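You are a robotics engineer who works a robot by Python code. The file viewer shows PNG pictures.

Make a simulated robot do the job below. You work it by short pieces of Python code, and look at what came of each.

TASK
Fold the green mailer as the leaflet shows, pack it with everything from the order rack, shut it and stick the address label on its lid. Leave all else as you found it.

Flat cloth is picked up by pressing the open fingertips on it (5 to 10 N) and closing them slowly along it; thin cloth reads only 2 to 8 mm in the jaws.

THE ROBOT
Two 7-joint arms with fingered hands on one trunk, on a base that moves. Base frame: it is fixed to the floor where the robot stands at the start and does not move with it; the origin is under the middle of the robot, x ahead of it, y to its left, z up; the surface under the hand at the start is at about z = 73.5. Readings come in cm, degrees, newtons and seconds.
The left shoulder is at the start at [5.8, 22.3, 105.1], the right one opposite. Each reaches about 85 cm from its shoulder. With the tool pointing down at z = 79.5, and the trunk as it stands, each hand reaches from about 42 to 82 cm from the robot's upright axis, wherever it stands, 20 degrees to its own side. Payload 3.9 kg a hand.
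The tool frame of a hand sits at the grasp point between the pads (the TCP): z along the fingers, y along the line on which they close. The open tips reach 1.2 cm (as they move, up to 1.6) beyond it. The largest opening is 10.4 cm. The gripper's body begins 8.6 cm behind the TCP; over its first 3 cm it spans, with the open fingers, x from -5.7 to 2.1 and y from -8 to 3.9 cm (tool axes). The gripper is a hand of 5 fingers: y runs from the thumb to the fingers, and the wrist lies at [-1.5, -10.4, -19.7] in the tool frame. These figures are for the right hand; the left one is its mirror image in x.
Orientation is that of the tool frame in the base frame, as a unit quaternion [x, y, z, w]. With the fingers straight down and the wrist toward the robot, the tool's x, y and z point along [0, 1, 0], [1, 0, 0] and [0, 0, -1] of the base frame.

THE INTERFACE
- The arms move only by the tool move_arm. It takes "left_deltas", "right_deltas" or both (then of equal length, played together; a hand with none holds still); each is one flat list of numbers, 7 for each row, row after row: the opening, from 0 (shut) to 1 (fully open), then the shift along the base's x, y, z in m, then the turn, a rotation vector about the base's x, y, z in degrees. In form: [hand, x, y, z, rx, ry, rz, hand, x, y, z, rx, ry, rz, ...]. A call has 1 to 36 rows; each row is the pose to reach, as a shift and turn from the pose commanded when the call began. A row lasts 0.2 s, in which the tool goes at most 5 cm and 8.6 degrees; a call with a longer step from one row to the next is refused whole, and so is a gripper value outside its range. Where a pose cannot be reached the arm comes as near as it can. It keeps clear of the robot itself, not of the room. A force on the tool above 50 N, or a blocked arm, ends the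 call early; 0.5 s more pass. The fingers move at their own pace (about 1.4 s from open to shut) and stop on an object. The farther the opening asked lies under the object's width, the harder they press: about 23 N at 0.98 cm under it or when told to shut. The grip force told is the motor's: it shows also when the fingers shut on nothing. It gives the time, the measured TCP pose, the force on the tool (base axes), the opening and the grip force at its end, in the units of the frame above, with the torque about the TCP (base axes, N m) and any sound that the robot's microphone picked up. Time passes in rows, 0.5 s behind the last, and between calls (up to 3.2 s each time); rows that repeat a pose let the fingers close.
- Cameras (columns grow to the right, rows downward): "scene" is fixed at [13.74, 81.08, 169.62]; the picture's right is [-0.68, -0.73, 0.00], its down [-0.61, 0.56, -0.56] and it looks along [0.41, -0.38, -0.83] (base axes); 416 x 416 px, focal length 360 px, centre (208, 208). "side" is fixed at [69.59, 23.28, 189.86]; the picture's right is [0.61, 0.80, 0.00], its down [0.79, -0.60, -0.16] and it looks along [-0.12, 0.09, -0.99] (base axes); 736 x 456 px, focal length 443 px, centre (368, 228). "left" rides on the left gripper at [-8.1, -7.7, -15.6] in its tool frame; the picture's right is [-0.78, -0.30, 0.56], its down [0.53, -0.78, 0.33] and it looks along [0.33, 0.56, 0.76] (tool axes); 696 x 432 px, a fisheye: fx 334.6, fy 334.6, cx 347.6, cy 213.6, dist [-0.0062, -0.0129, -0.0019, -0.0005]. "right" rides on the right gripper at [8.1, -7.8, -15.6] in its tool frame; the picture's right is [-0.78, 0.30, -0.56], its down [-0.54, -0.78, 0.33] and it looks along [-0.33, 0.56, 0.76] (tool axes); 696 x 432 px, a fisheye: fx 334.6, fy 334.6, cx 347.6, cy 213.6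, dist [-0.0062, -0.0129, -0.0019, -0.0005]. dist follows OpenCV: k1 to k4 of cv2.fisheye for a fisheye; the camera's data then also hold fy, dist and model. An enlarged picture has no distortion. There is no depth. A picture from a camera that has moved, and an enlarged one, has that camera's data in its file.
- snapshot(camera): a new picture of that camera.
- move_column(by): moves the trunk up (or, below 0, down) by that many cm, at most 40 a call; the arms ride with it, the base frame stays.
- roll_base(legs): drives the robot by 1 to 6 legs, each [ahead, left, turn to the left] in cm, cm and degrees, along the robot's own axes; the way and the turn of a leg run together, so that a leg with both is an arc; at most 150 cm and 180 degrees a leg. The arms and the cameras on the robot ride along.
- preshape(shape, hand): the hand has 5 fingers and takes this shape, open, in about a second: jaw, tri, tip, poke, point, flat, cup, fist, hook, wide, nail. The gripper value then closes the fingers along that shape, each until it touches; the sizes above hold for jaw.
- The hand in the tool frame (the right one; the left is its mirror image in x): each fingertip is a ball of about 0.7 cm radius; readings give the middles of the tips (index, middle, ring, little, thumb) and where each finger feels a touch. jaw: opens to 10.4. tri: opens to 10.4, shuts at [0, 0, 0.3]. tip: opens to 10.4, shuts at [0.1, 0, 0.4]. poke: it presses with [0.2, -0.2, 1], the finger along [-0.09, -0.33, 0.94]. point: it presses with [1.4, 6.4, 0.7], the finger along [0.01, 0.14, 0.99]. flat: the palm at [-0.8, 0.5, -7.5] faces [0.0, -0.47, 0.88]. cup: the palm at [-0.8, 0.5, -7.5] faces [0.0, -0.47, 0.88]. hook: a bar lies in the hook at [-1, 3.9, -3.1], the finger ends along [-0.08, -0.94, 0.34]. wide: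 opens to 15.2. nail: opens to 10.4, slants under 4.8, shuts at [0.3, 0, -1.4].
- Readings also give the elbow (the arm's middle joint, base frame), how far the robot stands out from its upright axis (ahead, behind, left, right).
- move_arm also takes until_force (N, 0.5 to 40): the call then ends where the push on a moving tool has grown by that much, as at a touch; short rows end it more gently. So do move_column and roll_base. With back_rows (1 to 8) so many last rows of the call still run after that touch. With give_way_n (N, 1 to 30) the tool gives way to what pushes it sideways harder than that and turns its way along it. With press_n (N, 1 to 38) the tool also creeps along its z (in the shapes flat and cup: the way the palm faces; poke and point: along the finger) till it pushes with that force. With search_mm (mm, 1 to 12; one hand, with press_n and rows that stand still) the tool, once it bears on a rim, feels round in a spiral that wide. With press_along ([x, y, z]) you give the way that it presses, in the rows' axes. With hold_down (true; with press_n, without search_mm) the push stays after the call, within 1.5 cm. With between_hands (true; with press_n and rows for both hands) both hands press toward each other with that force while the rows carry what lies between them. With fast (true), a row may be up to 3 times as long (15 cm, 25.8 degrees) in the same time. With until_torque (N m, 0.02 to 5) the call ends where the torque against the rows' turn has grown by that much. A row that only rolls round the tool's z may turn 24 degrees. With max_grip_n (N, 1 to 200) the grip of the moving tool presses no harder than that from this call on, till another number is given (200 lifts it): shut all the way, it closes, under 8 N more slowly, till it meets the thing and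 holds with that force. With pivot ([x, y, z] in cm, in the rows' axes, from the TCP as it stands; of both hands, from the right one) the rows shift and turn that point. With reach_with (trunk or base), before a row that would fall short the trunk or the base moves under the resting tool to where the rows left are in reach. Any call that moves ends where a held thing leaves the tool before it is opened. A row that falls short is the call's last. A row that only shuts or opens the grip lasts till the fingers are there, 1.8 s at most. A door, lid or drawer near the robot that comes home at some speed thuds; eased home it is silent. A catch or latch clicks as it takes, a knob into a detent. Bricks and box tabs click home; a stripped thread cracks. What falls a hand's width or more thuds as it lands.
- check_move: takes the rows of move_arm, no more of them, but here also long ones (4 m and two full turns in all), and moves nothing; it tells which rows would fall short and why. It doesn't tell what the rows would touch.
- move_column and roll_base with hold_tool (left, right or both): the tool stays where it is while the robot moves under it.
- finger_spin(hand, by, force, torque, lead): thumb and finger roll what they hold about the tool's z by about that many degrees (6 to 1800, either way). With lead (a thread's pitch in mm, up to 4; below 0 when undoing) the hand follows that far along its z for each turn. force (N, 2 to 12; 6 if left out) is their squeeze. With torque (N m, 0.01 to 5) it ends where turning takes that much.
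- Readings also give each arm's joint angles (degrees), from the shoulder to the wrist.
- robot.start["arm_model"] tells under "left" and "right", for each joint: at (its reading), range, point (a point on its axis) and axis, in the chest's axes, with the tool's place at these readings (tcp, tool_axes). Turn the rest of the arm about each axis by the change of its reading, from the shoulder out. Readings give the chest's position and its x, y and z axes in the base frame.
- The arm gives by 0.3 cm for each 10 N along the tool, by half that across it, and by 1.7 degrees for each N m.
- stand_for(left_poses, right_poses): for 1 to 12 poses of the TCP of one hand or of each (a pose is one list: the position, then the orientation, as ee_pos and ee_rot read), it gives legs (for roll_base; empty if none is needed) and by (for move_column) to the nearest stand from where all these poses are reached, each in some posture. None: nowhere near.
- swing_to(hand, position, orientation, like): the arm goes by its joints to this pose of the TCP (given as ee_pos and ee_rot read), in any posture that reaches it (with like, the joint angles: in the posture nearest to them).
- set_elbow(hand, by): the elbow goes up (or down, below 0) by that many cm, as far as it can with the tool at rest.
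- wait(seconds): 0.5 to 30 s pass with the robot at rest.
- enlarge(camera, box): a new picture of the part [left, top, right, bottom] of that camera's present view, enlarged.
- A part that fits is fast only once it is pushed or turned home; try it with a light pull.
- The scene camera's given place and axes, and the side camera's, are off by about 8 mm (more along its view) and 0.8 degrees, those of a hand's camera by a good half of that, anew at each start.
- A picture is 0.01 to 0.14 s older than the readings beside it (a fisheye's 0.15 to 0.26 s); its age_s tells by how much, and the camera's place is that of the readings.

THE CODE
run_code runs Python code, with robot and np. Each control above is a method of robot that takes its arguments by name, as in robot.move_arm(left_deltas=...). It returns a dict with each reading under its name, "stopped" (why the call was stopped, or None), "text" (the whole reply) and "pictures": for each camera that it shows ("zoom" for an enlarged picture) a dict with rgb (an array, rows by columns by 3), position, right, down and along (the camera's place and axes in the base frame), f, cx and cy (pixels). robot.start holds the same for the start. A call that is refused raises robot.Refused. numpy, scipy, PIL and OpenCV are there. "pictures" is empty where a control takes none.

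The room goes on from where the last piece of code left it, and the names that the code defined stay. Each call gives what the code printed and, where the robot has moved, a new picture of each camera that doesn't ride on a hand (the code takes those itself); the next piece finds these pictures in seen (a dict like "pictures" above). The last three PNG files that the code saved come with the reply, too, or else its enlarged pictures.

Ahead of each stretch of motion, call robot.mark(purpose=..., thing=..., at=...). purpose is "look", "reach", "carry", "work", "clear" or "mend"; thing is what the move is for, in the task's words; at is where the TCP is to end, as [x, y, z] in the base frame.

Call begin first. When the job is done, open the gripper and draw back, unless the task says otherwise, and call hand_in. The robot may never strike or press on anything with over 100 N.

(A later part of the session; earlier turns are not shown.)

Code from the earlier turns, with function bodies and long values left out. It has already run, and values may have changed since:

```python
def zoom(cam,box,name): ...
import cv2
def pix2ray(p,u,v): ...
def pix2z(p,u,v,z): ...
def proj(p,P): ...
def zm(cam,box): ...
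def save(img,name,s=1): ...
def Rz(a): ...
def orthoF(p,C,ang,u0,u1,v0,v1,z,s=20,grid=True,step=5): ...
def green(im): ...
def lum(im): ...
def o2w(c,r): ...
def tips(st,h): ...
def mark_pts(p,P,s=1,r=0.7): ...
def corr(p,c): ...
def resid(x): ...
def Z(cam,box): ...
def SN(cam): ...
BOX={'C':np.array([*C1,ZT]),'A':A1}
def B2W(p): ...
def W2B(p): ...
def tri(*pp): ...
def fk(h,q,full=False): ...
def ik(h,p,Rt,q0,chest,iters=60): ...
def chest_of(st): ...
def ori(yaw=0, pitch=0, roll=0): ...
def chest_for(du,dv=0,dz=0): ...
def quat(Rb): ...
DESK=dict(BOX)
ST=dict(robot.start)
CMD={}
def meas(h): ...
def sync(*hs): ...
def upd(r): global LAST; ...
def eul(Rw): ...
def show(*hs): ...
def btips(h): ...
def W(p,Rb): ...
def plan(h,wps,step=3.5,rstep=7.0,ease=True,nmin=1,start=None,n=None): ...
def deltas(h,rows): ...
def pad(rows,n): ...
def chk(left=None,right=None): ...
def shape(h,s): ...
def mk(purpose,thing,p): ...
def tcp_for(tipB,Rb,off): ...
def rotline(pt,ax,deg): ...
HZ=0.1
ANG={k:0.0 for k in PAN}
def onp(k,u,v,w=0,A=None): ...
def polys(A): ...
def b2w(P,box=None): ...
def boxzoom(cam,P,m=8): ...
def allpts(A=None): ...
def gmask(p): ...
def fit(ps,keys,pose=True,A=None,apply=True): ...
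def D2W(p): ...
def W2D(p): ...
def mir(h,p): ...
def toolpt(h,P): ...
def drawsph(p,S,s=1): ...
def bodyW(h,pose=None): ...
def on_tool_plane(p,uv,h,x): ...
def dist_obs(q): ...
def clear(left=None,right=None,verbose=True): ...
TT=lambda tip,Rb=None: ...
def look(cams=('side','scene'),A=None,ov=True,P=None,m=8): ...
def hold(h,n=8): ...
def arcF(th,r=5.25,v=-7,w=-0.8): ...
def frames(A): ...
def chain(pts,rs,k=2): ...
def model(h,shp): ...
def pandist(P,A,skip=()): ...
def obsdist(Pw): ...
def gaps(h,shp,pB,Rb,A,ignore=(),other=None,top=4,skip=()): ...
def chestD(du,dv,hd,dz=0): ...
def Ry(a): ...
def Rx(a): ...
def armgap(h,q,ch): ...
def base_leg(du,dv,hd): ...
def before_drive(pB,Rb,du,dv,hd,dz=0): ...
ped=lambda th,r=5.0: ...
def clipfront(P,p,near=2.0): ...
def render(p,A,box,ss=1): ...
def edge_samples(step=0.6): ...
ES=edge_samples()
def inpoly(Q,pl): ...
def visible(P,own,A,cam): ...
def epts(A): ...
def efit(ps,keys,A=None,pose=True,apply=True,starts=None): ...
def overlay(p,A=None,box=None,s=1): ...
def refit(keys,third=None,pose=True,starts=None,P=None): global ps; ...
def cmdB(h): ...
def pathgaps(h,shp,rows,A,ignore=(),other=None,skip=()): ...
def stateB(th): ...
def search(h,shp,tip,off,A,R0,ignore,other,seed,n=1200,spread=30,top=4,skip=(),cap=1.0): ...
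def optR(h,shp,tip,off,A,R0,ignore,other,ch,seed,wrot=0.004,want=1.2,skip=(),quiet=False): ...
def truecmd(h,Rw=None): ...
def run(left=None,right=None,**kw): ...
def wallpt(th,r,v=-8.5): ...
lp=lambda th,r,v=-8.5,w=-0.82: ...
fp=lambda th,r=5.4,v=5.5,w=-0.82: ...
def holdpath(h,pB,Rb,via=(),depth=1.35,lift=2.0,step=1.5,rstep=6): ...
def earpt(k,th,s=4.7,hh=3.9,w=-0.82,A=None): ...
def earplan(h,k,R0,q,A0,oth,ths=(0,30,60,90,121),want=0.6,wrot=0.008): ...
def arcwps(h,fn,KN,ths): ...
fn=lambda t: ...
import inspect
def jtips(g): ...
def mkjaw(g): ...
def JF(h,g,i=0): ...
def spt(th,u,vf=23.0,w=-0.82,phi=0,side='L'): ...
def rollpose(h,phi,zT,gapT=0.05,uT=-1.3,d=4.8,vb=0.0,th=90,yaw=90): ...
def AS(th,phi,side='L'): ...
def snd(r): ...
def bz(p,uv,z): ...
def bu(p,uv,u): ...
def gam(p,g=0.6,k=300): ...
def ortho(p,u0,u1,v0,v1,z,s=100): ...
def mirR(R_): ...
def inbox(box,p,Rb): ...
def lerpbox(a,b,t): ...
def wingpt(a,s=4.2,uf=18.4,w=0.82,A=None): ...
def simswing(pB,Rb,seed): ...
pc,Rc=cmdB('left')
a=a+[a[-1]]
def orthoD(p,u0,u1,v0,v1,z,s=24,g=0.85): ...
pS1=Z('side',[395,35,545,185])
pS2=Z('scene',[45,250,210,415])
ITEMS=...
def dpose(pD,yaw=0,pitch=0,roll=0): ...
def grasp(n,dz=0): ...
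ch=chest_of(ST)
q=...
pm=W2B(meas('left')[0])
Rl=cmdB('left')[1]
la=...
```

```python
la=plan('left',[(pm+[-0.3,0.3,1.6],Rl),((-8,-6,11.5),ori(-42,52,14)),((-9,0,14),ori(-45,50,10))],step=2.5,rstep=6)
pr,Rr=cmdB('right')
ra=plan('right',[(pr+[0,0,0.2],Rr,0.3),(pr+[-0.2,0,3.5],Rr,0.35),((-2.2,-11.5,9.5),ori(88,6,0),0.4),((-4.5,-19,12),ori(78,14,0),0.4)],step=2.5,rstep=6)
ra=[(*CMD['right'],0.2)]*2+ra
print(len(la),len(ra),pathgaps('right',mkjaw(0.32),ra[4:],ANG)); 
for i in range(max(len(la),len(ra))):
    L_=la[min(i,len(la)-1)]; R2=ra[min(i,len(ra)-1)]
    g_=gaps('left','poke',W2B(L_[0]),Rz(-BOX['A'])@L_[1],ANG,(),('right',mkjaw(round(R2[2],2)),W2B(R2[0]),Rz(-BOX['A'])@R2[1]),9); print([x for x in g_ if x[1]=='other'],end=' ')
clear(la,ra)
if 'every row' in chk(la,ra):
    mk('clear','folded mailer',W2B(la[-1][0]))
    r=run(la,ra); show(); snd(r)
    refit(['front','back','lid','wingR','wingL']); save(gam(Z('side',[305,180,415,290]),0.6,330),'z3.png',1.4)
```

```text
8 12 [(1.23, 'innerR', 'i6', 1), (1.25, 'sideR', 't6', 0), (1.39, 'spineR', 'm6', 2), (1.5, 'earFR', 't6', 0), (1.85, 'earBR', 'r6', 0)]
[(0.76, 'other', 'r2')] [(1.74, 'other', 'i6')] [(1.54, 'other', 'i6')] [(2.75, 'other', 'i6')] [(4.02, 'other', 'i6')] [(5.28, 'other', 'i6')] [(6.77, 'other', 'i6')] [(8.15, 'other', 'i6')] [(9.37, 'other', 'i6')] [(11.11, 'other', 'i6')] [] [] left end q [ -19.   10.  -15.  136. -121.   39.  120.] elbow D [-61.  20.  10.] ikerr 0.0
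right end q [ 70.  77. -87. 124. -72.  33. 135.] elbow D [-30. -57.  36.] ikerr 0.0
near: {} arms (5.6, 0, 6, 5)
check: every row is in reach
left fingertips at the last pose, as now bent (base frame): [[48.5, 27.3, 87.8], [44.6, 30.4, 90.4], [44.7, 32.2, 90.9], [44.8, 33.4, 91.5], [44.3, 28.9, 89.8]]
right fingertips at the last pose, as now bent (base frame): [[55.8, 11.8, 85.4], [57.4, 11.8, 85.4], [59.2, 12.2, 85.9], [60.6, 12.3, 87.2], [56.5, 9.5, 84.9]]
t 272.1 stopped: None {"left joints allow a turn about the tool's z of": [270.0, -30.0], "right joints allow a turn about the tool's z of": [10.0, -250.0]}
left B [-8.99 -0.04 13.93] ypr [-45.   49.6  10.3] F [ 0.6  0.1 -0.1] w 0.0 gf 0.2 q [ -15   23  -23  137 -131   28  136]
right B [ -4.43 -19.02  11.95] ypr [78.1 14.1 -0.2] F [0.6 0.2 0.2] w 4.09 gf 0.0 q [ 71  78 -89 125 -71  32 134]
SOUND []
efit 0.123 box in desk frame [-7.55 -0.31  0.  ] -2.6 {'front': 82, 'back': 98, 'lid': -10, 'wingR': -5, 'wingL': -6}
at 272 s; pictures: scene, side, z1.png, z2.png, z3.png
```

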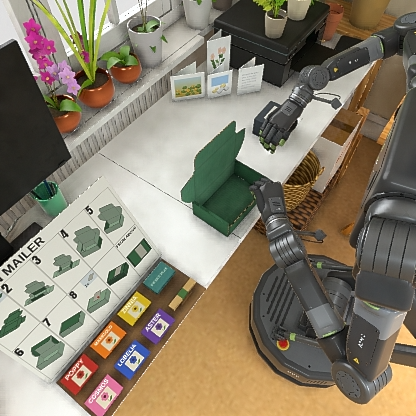

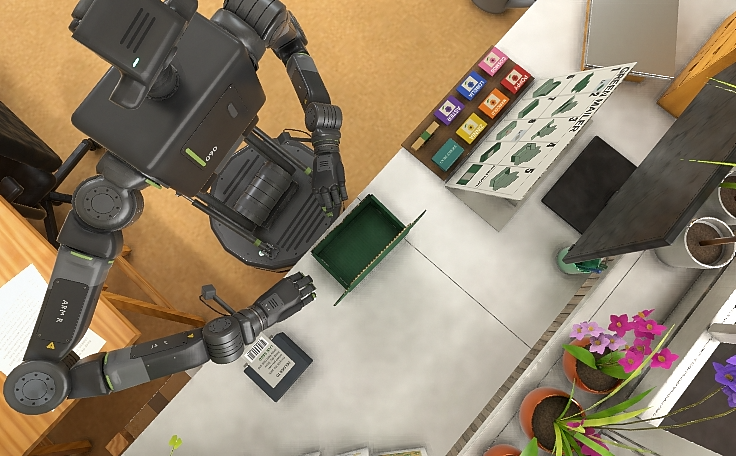

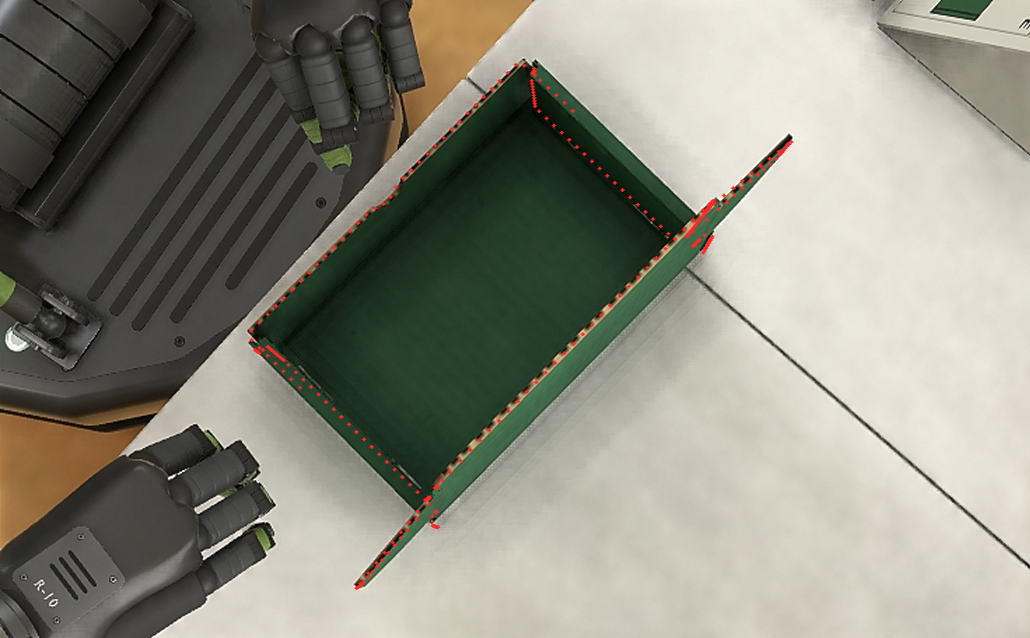

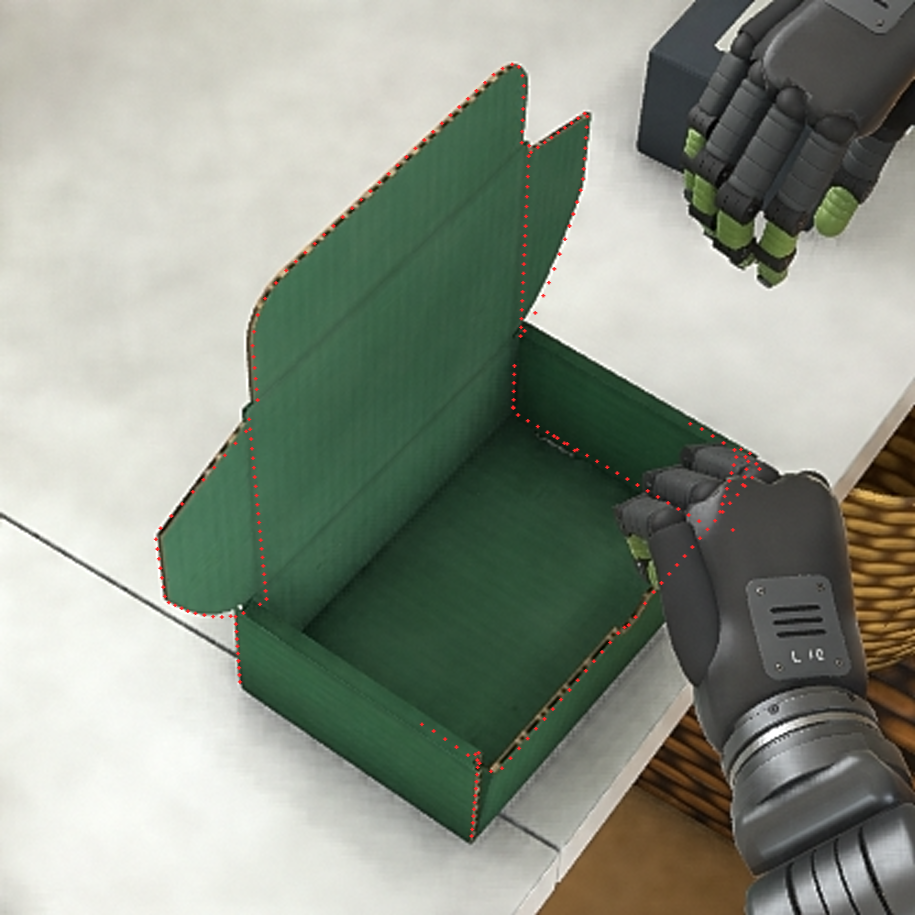

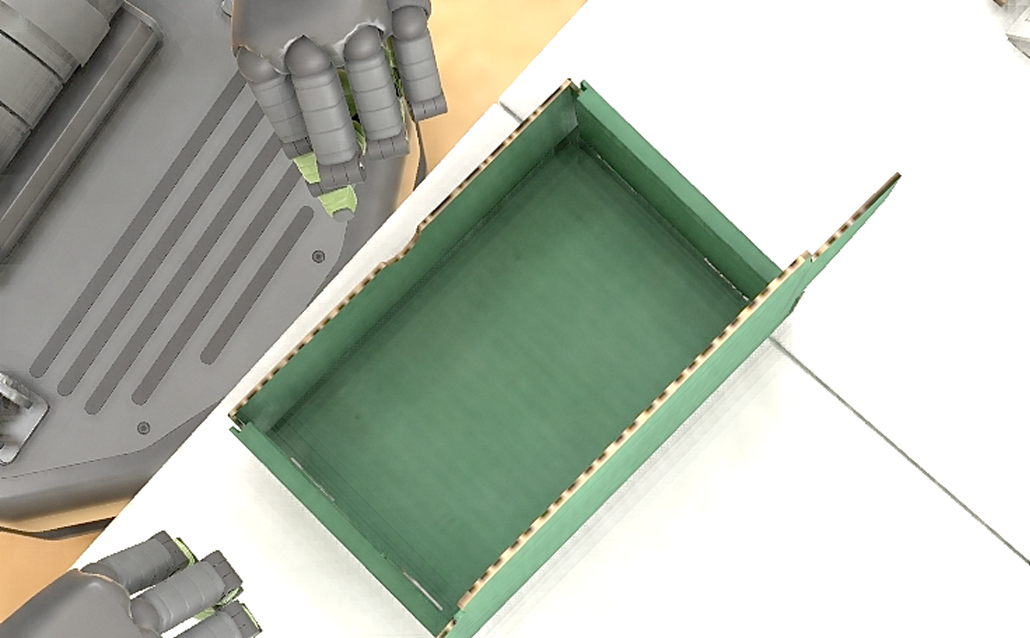

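```python
def seg(a,b,w=0.0,step=0.6):
    a=np.array(a,float); b=np.array(b,float); n=max(2,int(np.linalg.norm(b-a)/step)); t=(np.arange(n)+0.5)/n
    return np.column_stack([a+(b-a)*t[:,None],np.full(n,HZ+w),np.ones(n)])
ES0=dict(ES); ES={k:v for k,v in ES0.items() if k in ('front','lid','tuck','wingL','wingR','back')}
for s,k in ((1,'L'),(-1,'R')):
    ES['side'+k]=np.vstack([seg((-6.75,s*10.8),(6.75,s*10.8),-0.1),seg((-6.4,s*17.55),(6.4,s*17.55),-0.1),seg((-6.75,s*10.85),(-6.75,s*17.5),-0.05),seg((6.75,s*10.85),(6.75,s*17.5),-0.05)])
    ES['inner'+k]=seg((-6.3,s*18.05),(6.3,s*18.05),-0.1)
ES['front']=np.vstack([ES['front'],seg((-6.62,-10.6),(-6.62,10.6),-0.1)])
ES['floor']=seg((6.76,-10.6),(6.76,10.6),-0.05)
EOWN=np.concatenate([[k]*len(ES[k]) for k in ES])
ANG.update(back=92,lid=-3,wingL=0,wingR=-4,front=83)
refit(['front','back','lid','wingR','wingL'],starts=[{},dict(back=90,lid=0)])
```

```text
efit 0.097 box in desk frame [-7.82 -0.18  0.  ] -3.5 {'front': 85, 'back': 92, 'lid': -3, 'wingR': -4, 'wingL': -1}
at 272 s; pictures: z1.png, z2.png
```

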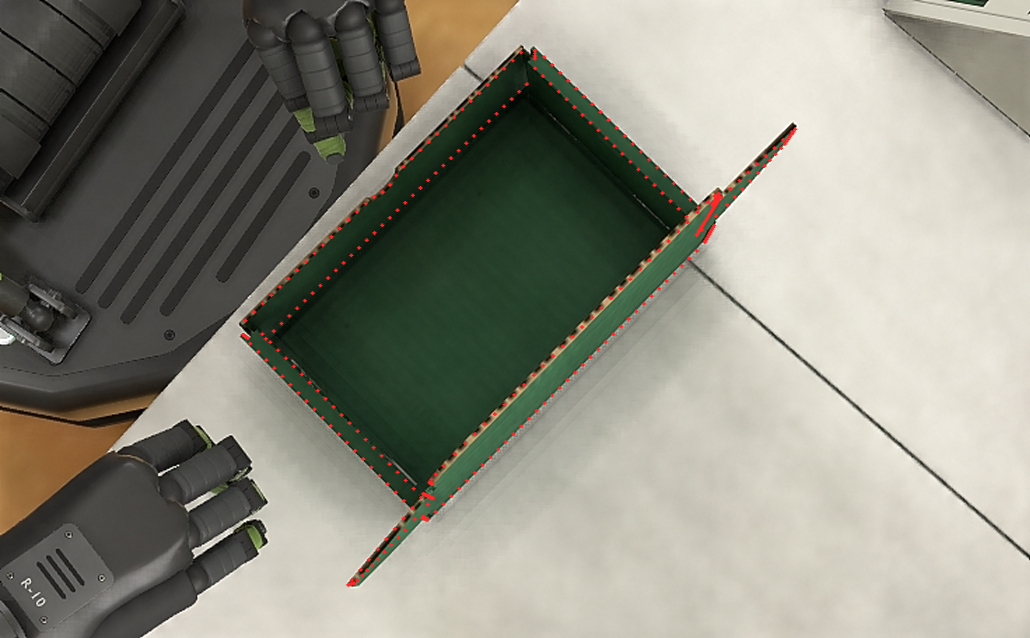

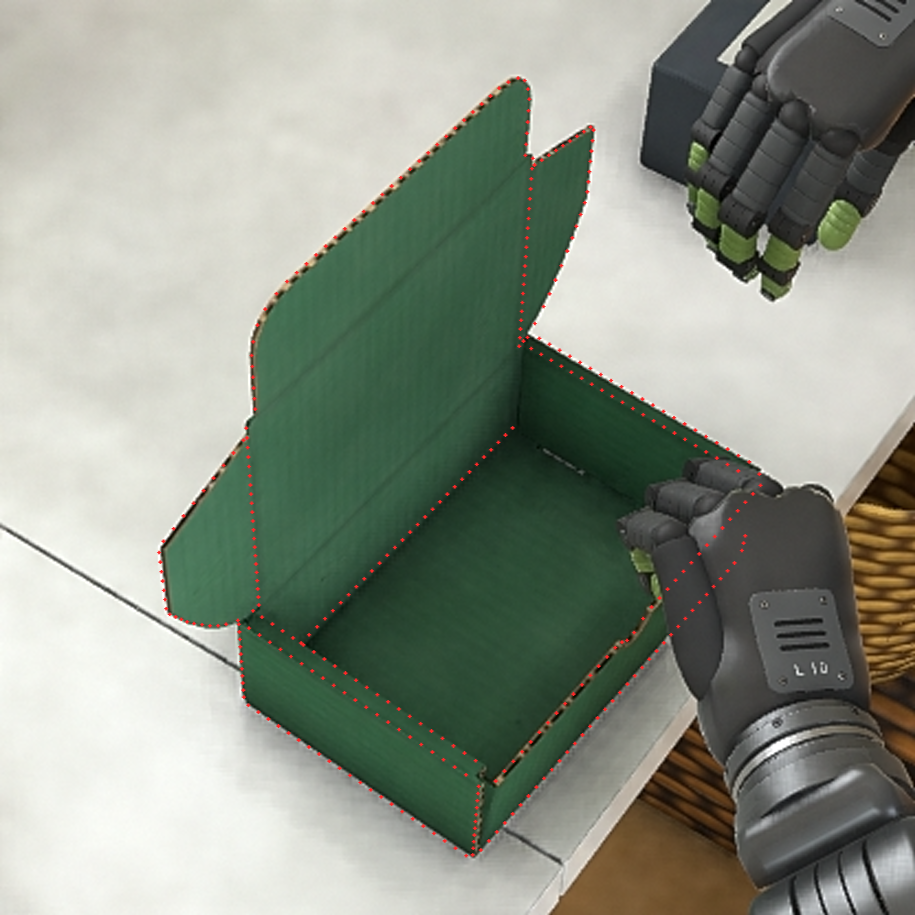

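```python
ch=chest_of(ST); qL=np.array(ST['left_joint angles'])
def simswing(h,pB,Rb,seed,shp,verbose=False):
    q0=np.array(ST[h+'_joint angles']); pP,RP=W(pB,Rb); q2,ep,er,pts=ik(h,pP,RP,np.array(seed,float),ch,200); out=[]
    for t in np.linspace(0,1,11):
        qq=q0*(1-t)+q2*t; pp,RR,_,axs=fk(h,qq,True); pw=ch[0]+ch[1]@pp; Rb_=Rz(-BOX['A'])@ch[1]@RR
        out.append((gaps(h,shp,W2B(pw),Rb_,ANG,top=1)[0],W2D(pw).round(1).tolist()))
        if verbose: print('   ',out[-1])
    print(q2.round(),ep.round(1),W2D(pts[3]).round(),min(out[1:]),'lowest',min(o[1][2] for o in out)); return q2
JW=mkjaw(1.0)
for pD,R_ in (((-10,43.6,12),(0,0,0)),((-14.35,43.6,11),(0,0,0)),((-14,38,13),(0,10,0))):
    q2=simswing('left',*dpose(pD,*R_),[25,55,-45,105,30,-45,45],JW,verbose=True)
```

```text
((4.53, 'front', 't6'), [-17.1, -0.2, 14.1])
    ((4.53, 'front', 't6'), [-16.2, -0.3, 15.9])
    ((4.71, 'front', 't6'), [-14.3, 1.5, 17.2])
    ((5.08, 'front', 't6'), [-11.4, 4.7, 17.5])
    ((2.68, 'tuck', 'r6'), [-7.9, 9.3, 16.9])
    ((1.44, 'wingL', 'i6'), [-4.7, 15.0, 15.4])
    ((4.3, 'wingL', 'i5'), [-2.5, 21.5, 13.5])
    ((2.45, 'leaflet', 'm6'), [-1.9, 28.4, 11.6])
    ((2.14, 'leaflet', 'm6'), [-3.3, 34.9, 10.5])
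    ((3.92, 'leaflet', 'm6'), [-6.2, 40.1, 10.5])
    ((7.4, 'rack', 'm6'), [-10.0, 43.6, 12.0])
[ 35.  83. -41. 105.  72. -46.  16.] 0.0 [-50.  49.  36.] ((1.44, 'wingL', 'i6'), [-4.7, 15.0, 15.4]) lowest 10.5
    ((4.53, 'front', 't6'), [-17.1, -0.2, 14.1])
    ((4.77, 'front', 't6'), [-17.2, -0.4, 15.3])
    ((4.57, 'front', 't6'), [-16.4, 1.1, 16.0])
    ((3.81, 'front', 't6'), [-14.5, 4.0, 15.9])
    ((2.67, 'innerL', 't6'), [-11.9, 8.1, 15.1])
    ((3.48, 'wingL', 'r6'), [-9.3, 13.3, 13.6])
    ((3.39, 'wingL', 'i6'), [-7.5, 19.6, 11.7])
    ((2.74, 'rack', 't6'), [-7.0, 26.4, 10.1])
    ((2.76, 'rack', 't6'), [-8.1, 33.2, 9.2])
    ((4.04, 'rack', 't6'), [-10.8, 39.1, 9.4])
    ((6.41, 'rack', 'm6'), [-14.4, 43.6, 11.0])
[ 25.  93. -41. 111.  73. -34.  21.] 0.0 [-53.  49.  41.] ((2.67, 'innerL', 't6'), [-11.9, 8.1, 15.1]) lowest 9.2
    ((4.53, 'front', 't6'), [-17.1, -0.2, 14.1])
    ((5.29, 'front', 't6'), [-17.8, -0.2, 15.2])
    ((5.73, 'front', 't6'), [-17.9, 0.9, 16.0])
    ((5.68, 'front', 't6'), [-17.1, 3.1, 16.4])
    ((5.15, 'front', 't6'), [-15.7, 6.1, 16.2])
    ((4.43, 'front', 't6'), [-13.9, 9.9, 15.6])
    ((6.07, 'wingL', 'r6'), [-12.2, 14.6, 14.7])
    ((6.47, 'wingL', 'i6'), [-11.0, 20.0, 13.6])
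    ((5.7, 'rack', 't6'), [-10.8, 26.0, 12.7])
    ((6.17, 'rack', 't6'), [-11.7, 32.2, 12.5])
    ((7.89, 'rack', 't6'), [-14.0, 38.0, 13.0])
[ 16.  98. -37. 124.  40. -26.  57.] 0.0 [-53.  49.  44.] ((4.43, 'front', 't6'), [-13.9, 9.9, 15.6]) lowest 12.5
at 272 s; pictures: none, as the robot has not moved
```

```python
src=inspect.getsource(ik).replace('def ik(','def ik0(').replace('g=-0.05*','g=-0.0*'); exec(src)
pB,Rb=dpose((-14.2,40.5,12),0,8,0)
best=None
for s2 in (45,55,65):
    q2,ep,er,pts=ik0('left',*W(pB,Rb),np.array([-5,s2,-30,120,20,-50,55.]),ch,200); print(q2.round(),ep.round(2),W2D(pts[3]).round())
    if s2==55: best=q2
q0=np.array(ST['left_joint angles']); out=[]
for t in np.linspace(0,1,11):
    pp,RR,_,axs=fk('left',q0*(1-t)+best*t,True); pw=ch[0]+ch[1]@pp; out.append((gaps('left','poke',W2B(pw),Rz(-BOX['A'])@ch[1]@RR,ANG,top=1)[0],W2D(pw).round(1).tolist()))
print(min(out[1:]),[o[1] for o in out])
if min(out[1:])[0][0]>3.5:
    mk('reach','aster packet',pB)
    r=upd(robot.swing_to(hand='left',position=list(B2W(pB)),orientation=quat(Rb),like=[float(x) for x in best])); CMD['left']=W(pB,Rb); show()
    shape('left','jaw'); pL=SN('left'); save(pL['rgb'],'z1.png',1.4)
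```

```text
[ -5. 106. -24. 120.  35. -17.  67.] 0.0 [-51.  48.  48.]
[ -1. 104. -26. 120.  40. -19.  60.] 0.02 [-52.  49.  47.]
[ -5. 106. -24. 120.  35. -17.  67.] 0.0 [-51.  48.  48.]
((4.47, 'sideL', 'i6'), [-15.9, 12.8, 11.6]) [[-17.1, -0.2, 14.1], [-18.2, 0.5, 13.8], [-18.6, 2.3, 13.4], [-18.3, 5.0, 13.0], [-17.3, 8.5, 12.4], [-15.9, 12.8, 11.6], [-14.4, 17.7, 10.8], [-13.3, 23.3, 10.2], [-12.8, 29.1, 10.0], [-13.1, 35.0, 10.6], [-14.2, 40.5, 12.0]]
t 277.0 stopped: None {}
left B [-8.9  40.43 11.99] ypr [3.7 8.  0. ] F [-0.6 -0.1  0.3] w 0.0 gf 0.0 q [  1 104 -28 121  39 -20  60]
right B [ -2.53 -18.8   11.98] ypr [84.2 14.  -0.2] F [ 0.3 -0.2 -0.1] w 4.09 gf 0.1 q [ 74  78 -92 125 -70  31 133]
left jaw [[-0.49, 5.51, 0.36], [1.1, 5.69, 0.46], [2.77, 5.44, 0.04], [4.26, 4.94, -1.44], [0.02, -5.59, 0.23]] 9.54
at 278 s; pictures: scene, side, z1.png
```

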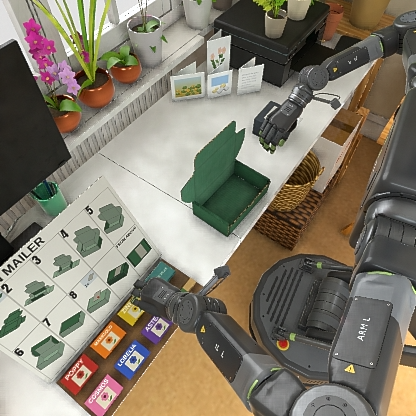

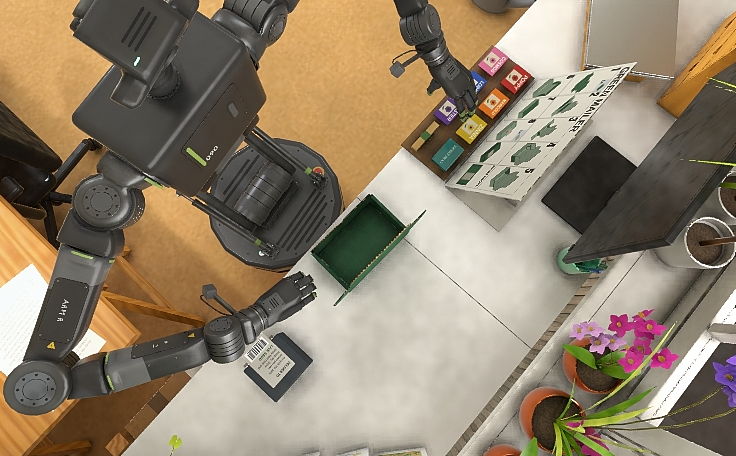

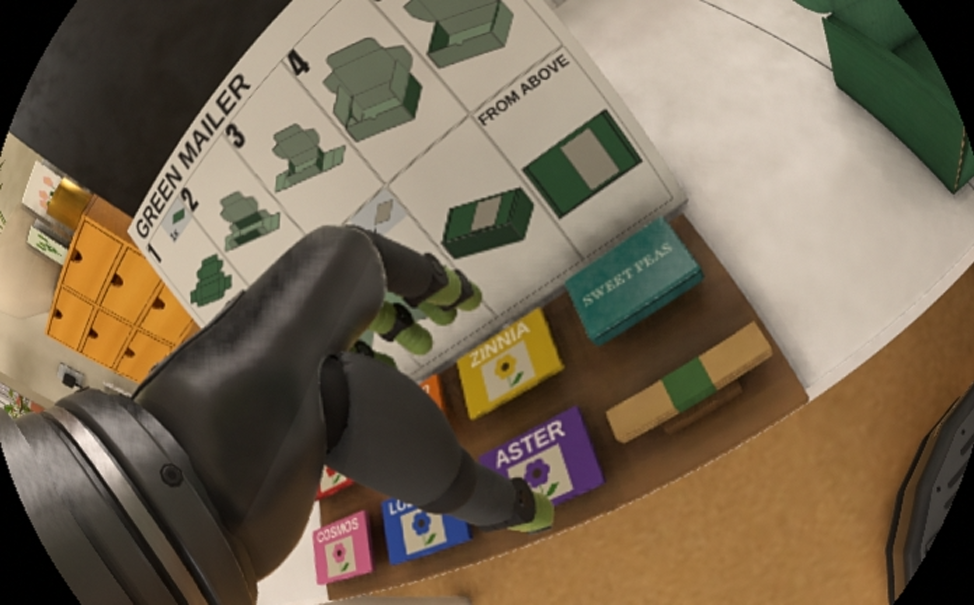

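```python
pZ=Z('left',[300,140,570,410])
save(orthoD(pZ,-19,-1,27,52,2.45,36),'z1.png',1); save(orthoD(pZ,-19,-1,27,42,3.4,36),'z2.png',1)
def R3(p,g=0.6): return (*W(*p),g)
rows=[]
for n in ('aster','poppy','cosmos'):
    rows+=[R3(grasp(n,5)),R3(grasp(n)),R3(grasp(n,5)),R3((np.array([-3,20,10.]),ori())),R3((np.array([-0.5,0,10.]),ori())),R3((np.array([-0.2,-4.5 if n=='aster' else 3.8,1.3]),ori())),R3((np.array([-0.5,0,10.]),ori())),R3((np.array([-3,20,10.]),ori()))]
c_=chk(rows,None)
```

```text
Traceback (most recent call last):
  File "code156", line 7, in <module>
    c_=chk(rows,None)
  File "code15", line 35, in chk
    t=robot.check_move(**kw)['text']; print('check:',t); return t
      ~~~~~~~~~~~~~~~~^^^^^^
Refused: row 24 goes too far
at 278 s; pictures: scene, side, z1.png, z2.png
```

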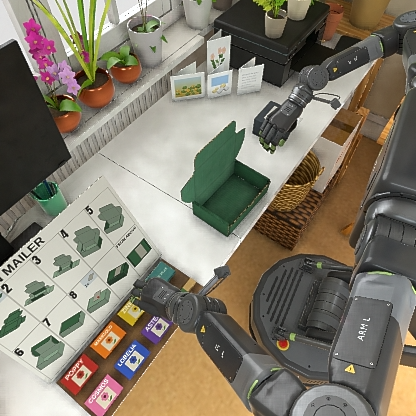

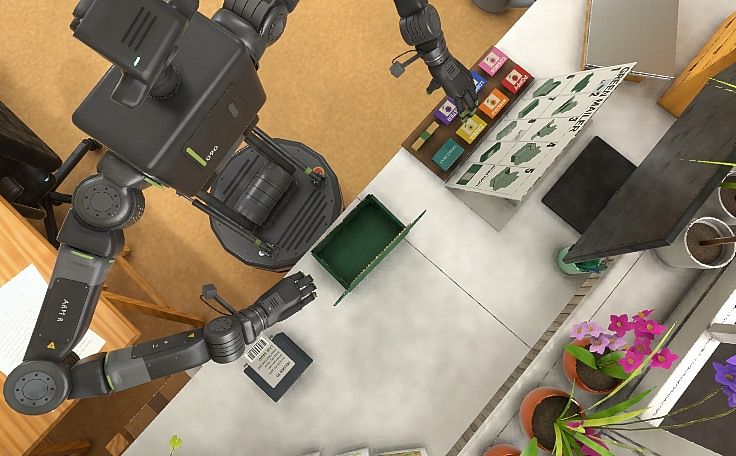

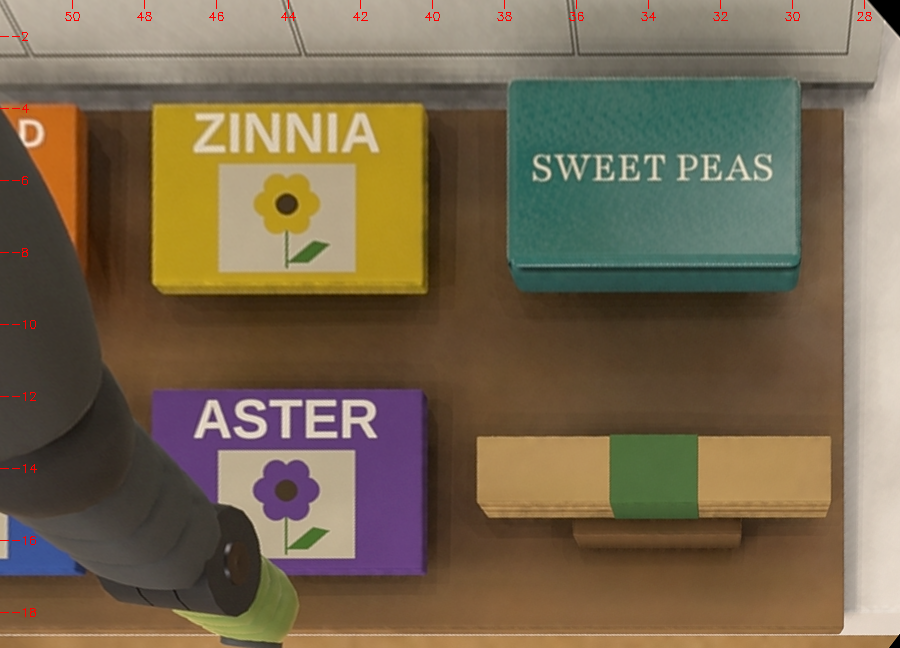

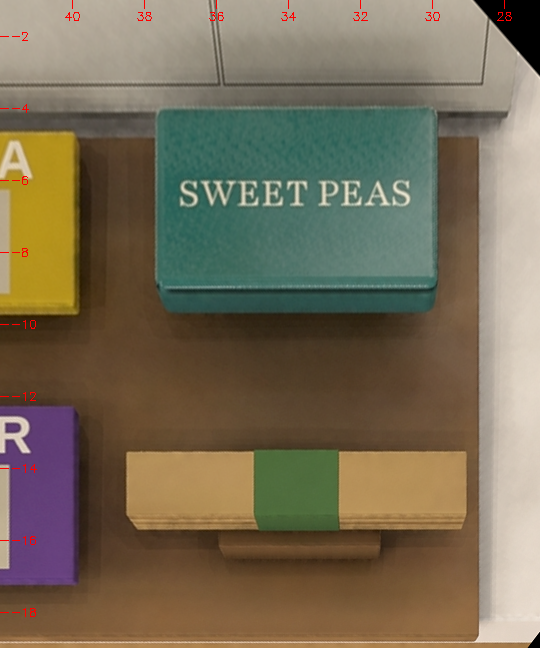

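```python
import inspect
p1=SN('side'); p2=SN('scene'); p3=SN('left')
save(p1['rgb'],'z1.png',1.6); save(p2['rgb'],'z2.png',2); save(p3['rgb'],'z3.png',1.5)
show()
```

```text
t 277.9 stopped: None {}
left B [-8.88 40.39 11.98] ypr [3.7 8.  0. ] F [ 0.2  0.1 -0.9] w 9.54 gf 0.1 q [  1 104 -28 121  39 -20  60]
right B [ -2.52 -18.82  11.99] ypr [84.2 14.  -0.2] F [-0.7  0.1 -0.5] w 4.09 gf 0.1 q [ 74  78 -92 125 -70  31 133]
at 278 s; pictures: z1.png, z2.png, z3.png
```

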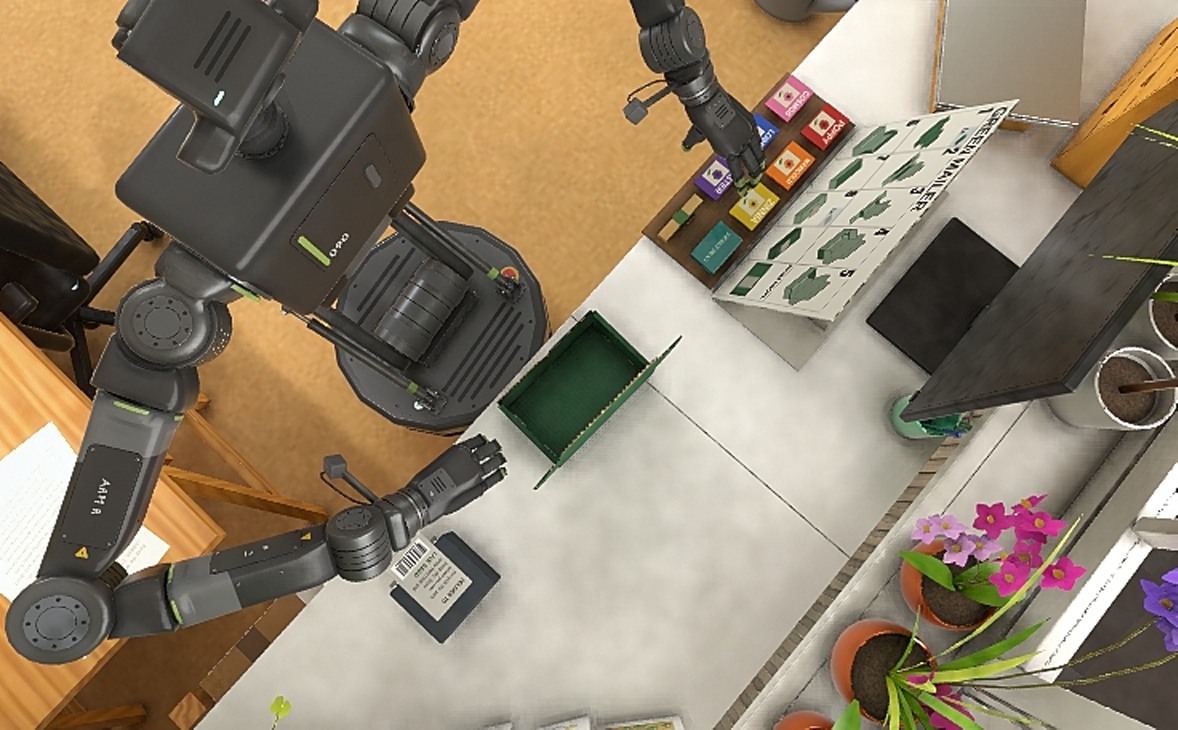

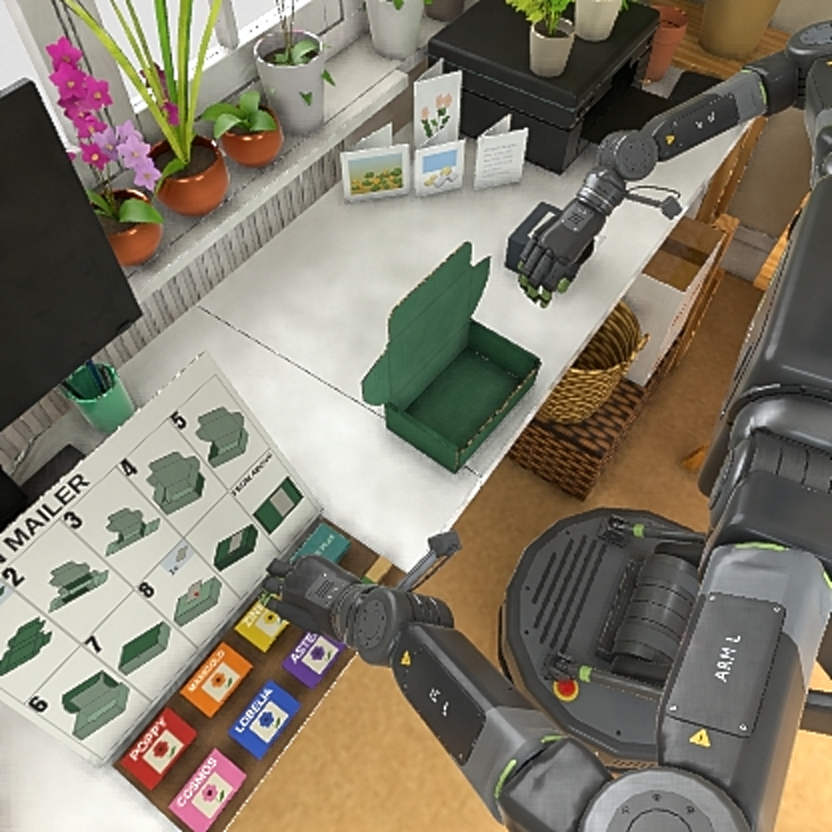

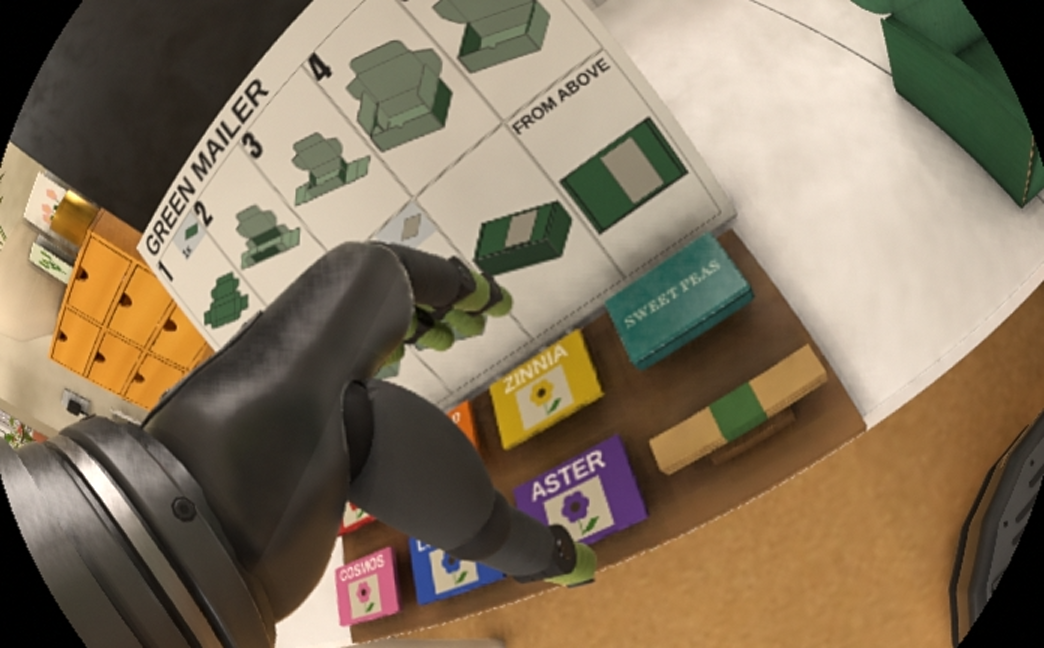

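```python
ch=chest_of(ST)
for n in ITEMS:
    p,R_=grasp(n); pu,_=grasp(n,7)
    rows=[(*W(pu,R_),0.6),(*W(p,R_),0.6)]
    t=robot.check_move(left_deltas=deltas('left',rows))['text']
    q,ep,er,pts=ik('left',*W(p,R_),np.array(ST['left_joint angles']),ch,100)
    print(n,p.round(1),t[:260].split('left fingertips')[0],q.round(),round(ep,2),gaps('left',mkjaw(0.62),p,R_,ANG,top=3))
for pB in [(-0.2,-4.55,1.3),(-0.2,3.85,1.3),(-0.2,-4.55,10),(-0.2,3.85,10)]:
    pB=np.array(pB); R_=ori(0,0,0)
    t=robot.check_move(left_deltas=deltas('left',[(*W(pB,R_),0.6)]))['text']
    q,ep,er,pts=ik('left',*W(pB,R_),np.array(ST['left_joint angles']),ch,100)
    print(pB,t[:260].split('left fingertips')[0],q.round(),round(ep,2),gaps('left',mkjaw(0.6),pB,R_,ANG,top=5,other=('right',mkjaw(0.4),*cmdB('right'))))
print(jtips(0.5),jtips(0.6))
```

```text
zinnia [-1.2 43.8  2.5] every row is in reach
 [-64. 121.  20.  92.  45.  -7.  68.] 0.0 [(-0.8, 'rack', 't5'), (1.09, 'leaflet', 'm6'), (1.38, 'desk', 'm6')]
aster [-9.2 43.3  2.5] every row is in reach
 [-55. 100.  20. 105.  50. -17.  46.] 0.0 [(-0.74, 'rack', 'i5'), (1.38, 'desk', 'm6'), (7.98, 'leaflet', 'm6')]
marigold [-1.8 53.5  2.5] every row is in reach
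 [-64. 128.   4.  73.  47.  16.  76.] 1.02 [(-0.8, 'rack', 't5'), (1.09, 'leaflet', 'm6'), (1.38, 'desk', 'm6')]
lobelia [-9.8 53.   2.5] every row is in reach
 [-51. 119.  -8.  87.  60.  14.  53.] 0.0 [(-0.74, 'rack', 'i5'), (1.38, 'desk', 'm6'), (7.98, 'leaflet', 'm6')]
poppy [-2.4 63.1  2.5] every row is in reach
 [-64. 128.   2.  47.  41.  36.  88.] 13.68 [(-0.8, 'rack', 't5'), (1.09, 'leaflet', 'm6'), (1.38, 'desk', 'm6')]
cosmos [-10.4  62.7   2.5] every row is in reach
 [-64. 118.  -0.  60.  36.  31.  80.] 2.34 [(-0.74, 'rack', 'i5'), (1.38, 'desk', 'm6'), (7.98, 'leaflet', 'm6')]
tin [-0.6 33.6  2.9] every row is in reach
 [-64. 128.  22. 106.  20. -23. 101.] 0.04 [(-0.7, 'rack', 't6'), (1.32, 'leaflet', 'm6'), (1.83, 'desk', 'm6')]
bundle [-8.6 33.1  2.9] every row is in reach
 [ -5.  52.  -3. 120.  40. -62.  19.] 0.0 [(-0.74, 'rack', 'i5'), (1.78, 'desk', 'm6'), (8.23, 'leaflet', 'm6')]
[-0.2  -4.55  1.3 ] every row is in reach
 [ 21.   0. -49. 107.  -9. -88.  37.] 0.0 [(-0.0, 'floor', 'm6'), (0.2, 'desk', 'm6'), (0.53, 'front', 't2'), (0.9, 'back', 'm2'), (1.46, 'lid', 'm2')]
[-0.2   3.85  1.3 ] every row is in reach
 [ 14.   4. -34. 113.  -5. -85.  23.] 0.0 [(-0.0, 'floor', 'm6'), (0.2, 'desk', 'm6'), (0.53, 'front', 't2'), (0.9, 'back', 'm2'), (1.11, 'innerL', 'l2')]
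[-0.2  -4.55 10.  ] every row is in reach
 [  34.    2.  -53.  114.    1. -104.   43.] 0.03 [(0.93, 'lid', 'm2'), (3.37, 'back', 'm6'), (3.53, 'tuck', 'm0'), (3.63, 'wingR', 'i2'), (3.68, 'front', 't6')]
[-0.2   3.85 10.  ] every row is in reach
 [  26.    5.  -36.  121.    1. -102.   27.] 0.0 [(0.93, 'lid', 'm2'), (2.01, 'wingL', 'l4'), (3.37, 'back', 'm6'), (3.53, 'tuck', 'm0'), (3.68, 'front', 't6')]
[[ 0.575  3.2    0.375]
 [-1.09   3.2    0.4  ]
 [-2.75   3.25   0.025]
 [-4.275  3.25  -1.45 ]
 [ 0.    -3.35   0.25 ]] [[ 0.57   3.7    0.37 ]
 [-1.088  3.7    0.4  ]
 [-2.76   3.74   0.03 ]
 [-4.29   3.7   -1.5  ]
 [ 0.    -3.86   0.24 ]]
at 278 s; pictures: scene, side
```

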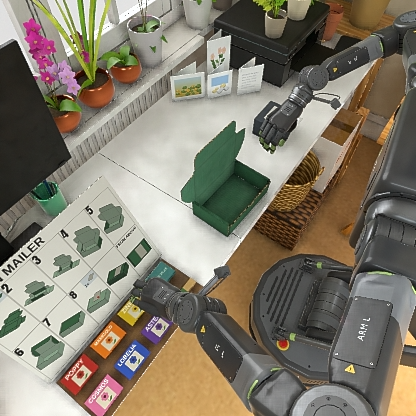

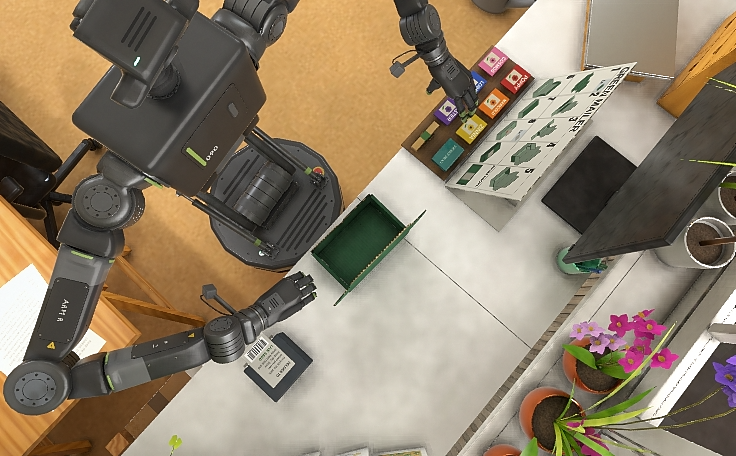

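```python
SIZE={n:(7.5,5,0.55) for n in ITEMS}; SIZE['tin']=(7.9,5.1,1.6); SIZE['bundle']=(10,1.9,1.3)
def itempts(n):
    L,Wd,H=SIZE[n]; top={'tin':3.5,'bundle':3.25}.get(n,2.45); zt=ITEMS[n][2]+0.33
    xs=np.linspace(-L/2,L/2,5)+0.35; P=[(x,y,zt-z) for x in xs for y in (-Wd/2,0,Wd/2) for z in (top,top-H)]
    return np.array(P)
def itemgaps(n,rows):
    best={}
    for i,(p,R_,g) in enumerate(rows):
        P=W2B(p)+itempts(n)@(Rz(-BOX['A'])@R_).T; D=pandist(P,ANG,()); D.update(obsdist(b2w(P)))
        for k,d in D.items():
            if k not in best or d.min()<best[k][0]: best[k]=(round(float(d.min()),2),k,i)
    return sorted(best.values())[:6]
def carry_wps(n,pl,yaw=0):
    p,R_=grasp(n); R2=ori(yaw,0,0); pl=np.array(pl,float); R1=ori(0,0,0)
    back=ITEMS[n][0]>-10
    w=[(p+[-0.15 if back else 0,0,2.2],R_),(np.array([p[0]-(0.9 if back else -0.8),p[1]-3.5,7.6]),R_)]
    um=-2.6 if back else -4.0
    w+=[(np.array([um,19.5,10.2]),R1 if yaw==0 else ori(yaw*0.45,0,0)),(np.array([-1.2,pl[1]+3.2 if pl[1]<0 else pl[1]+1.6,9.6]),R2),(np.array([pl[0],pl[1]+0.15,6.2]),R2),(pl,R2)]
    return w
def reach_wps(n,g,frombox=True):
    p,R_=grasp(n); back=ITEMS[n][0]>-10; w=[]
    if frombox:
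        c,Rc=cmdB('left'); R1=ori(0,0,0)
        w=[(np.array([c[0],c[1],6.0]),Rc),(np.array([-1.1,c[1]+(3.0 if c[1]<0 else 1.2),9.6]),Rc),(np.array([-2.8 if back else -4.0,19.5,10.2]),R1,g)]
    w+=[(np.array([p[0]-(0.7 if back else -0.5 if frombox else 0),p[1]-(3 if frombox else 1.2),8.0]),R_,g),(p+[0,0,2.2],R_,g),(p,R_,g)]
    return w
rows=plan('left',reach_wps('aster',0.63,False),step=3.0); print(len(rows)); chk(rows)
for n,pl in (('aster',(-0.2,-4.55,1.35)),('poppy',(-0.2,3.85,3.0)),('tin',(-0.2,-4.55,2.6))):
    st=(*W(*grasp(n)),0.0); rr=plan('left',carry_wps(n,pl),step=4.2,start=st)
    print(n,len(rr),pathgaps('left',mkjaw(0.52),rr[2:],ANG),itemgaps(n,rr[2:]))
    print(np.array([W2B(r[0]) for r in rr]).round(1).tolist())
```

```text
7
check: every row is in reach
left fingertips at the last pose, as now bent (base frame): [[47.7, 72.0, 75.7], [47.4, 73.7, 75.6], [47.1, 75.3, 76.0], [46.3, 76.6, 77.8], [35.9, 70.3, 75.8]]
aster 16 [(0.05, 'floor', 'm6', 13), (0.25, 'desk', 'm6', 13), (0.71, 'front', 't2', 13), (1.01, 'lid', 'm2', 12), (1.03, 'back', 'm2', 12)] [(0.57, 'floor', 13), (0.77, 'desk', 13), (2.2, 'innerR', 13), (2.45, 'spineR', 11), (2.55, 'earBR', 13), (2.55, 'earFR', 13)]
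[[-9.2, 43.3, 4.3], [-8.7, 41.1, 7.0], [-7.9, 37.6, 8.2], [-7.1, 33.9, 8.9], [-6.2, 30.0, 9.5], [-5.3, 26.0, 9.9], [-4.5, 22.0, 10.2], [-3.8, 18.1, 10.2], [-3.2, 14.0, 10.2], [-2.8, 9.7, 10.1], [-2.3, 5.6, 10.0], [-1.8, 1.8, 9.8], [-1.2, -1.5, 9.6], [-0.2, -4.3, 6.7], [-0.2, -4.5, 3.3], [-0.2, -4.6, 1.4]]
poppy 18 [(1.01, 'back', 'm2', 15), (1.01, 'lid', 'm2', 15), (1.04, 'front', 't3', 15), (1.19, 'innerL', 'l3', 15), (1.19, 'spineL', 'l3', 15)] [(1.88, 'innerL', 13), (1.88, 'spineL', 13), (2.22, 'floor', 15), (2.38, 'sideL', 13), (2.42, 'desk', 15), (2.42, 'earFL', 13)]
[[-2.6, 63.1, 4.4], [-3.1, 60.8, 7.2], [-3.6, 57.2, 8.0], [-3.9, 53.5, 8.5], [-4.0, 49.7, 8.9], [-4.0, 45.6, 9.3], [-3.8, 41.4, 9.6], [-3.7, 37.2, 9.8], [-3.4, 32.9, 10.0], [-3.2, 28.6, 10.1], [-2.9, 24.4, 10.2], [-2.6, 20.2, 10.2], [-2.4, 15.8, 10.2], [-2.1, 11.2, 10.1], [-1.7, 7.2, 9.8], [-0.8, 4.7, 8.8], [-0.2, 3.9, 4.9], [-0.2, 3.8, 3.0]]
tin 13 [(1.0, 'front', 't3', 10), (1.02, 'back', 'm2', 10), (1.03, 'lid', 'm2', 9), (1.3, 'floor', 'm6', 10), (1.5, 'desk', 'm6', 10)] [(1.37, 'floor', 10), (1.57, 'desk', 10), (2.0, 'innerR', 10), (2.21, 'sideL', 5), (2.21, 'spineL', 5), (2.28, 'innerL', 5)]
[[-0.7, 33.6, 4.8], [-1.3, 31.2, 7.1], [-1.8, 27.4, 8.6], [-2.2, 23.6, 9.7], [-2.6, 19.6, 10.2], [-2.8, 15.6, 10.2], [-2.7, 11.3, 10.1], [-2.4, 7.0, 10.0], [-1.9, 3.0, 9.9], [-1.4, -0.5, 9.7], [-0.5, -3.6, 7.9], [-0.2, -4.5, 4.5], [-0.2, -4.5, 2.6]]
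at 278 s; pictures: scene, side
```

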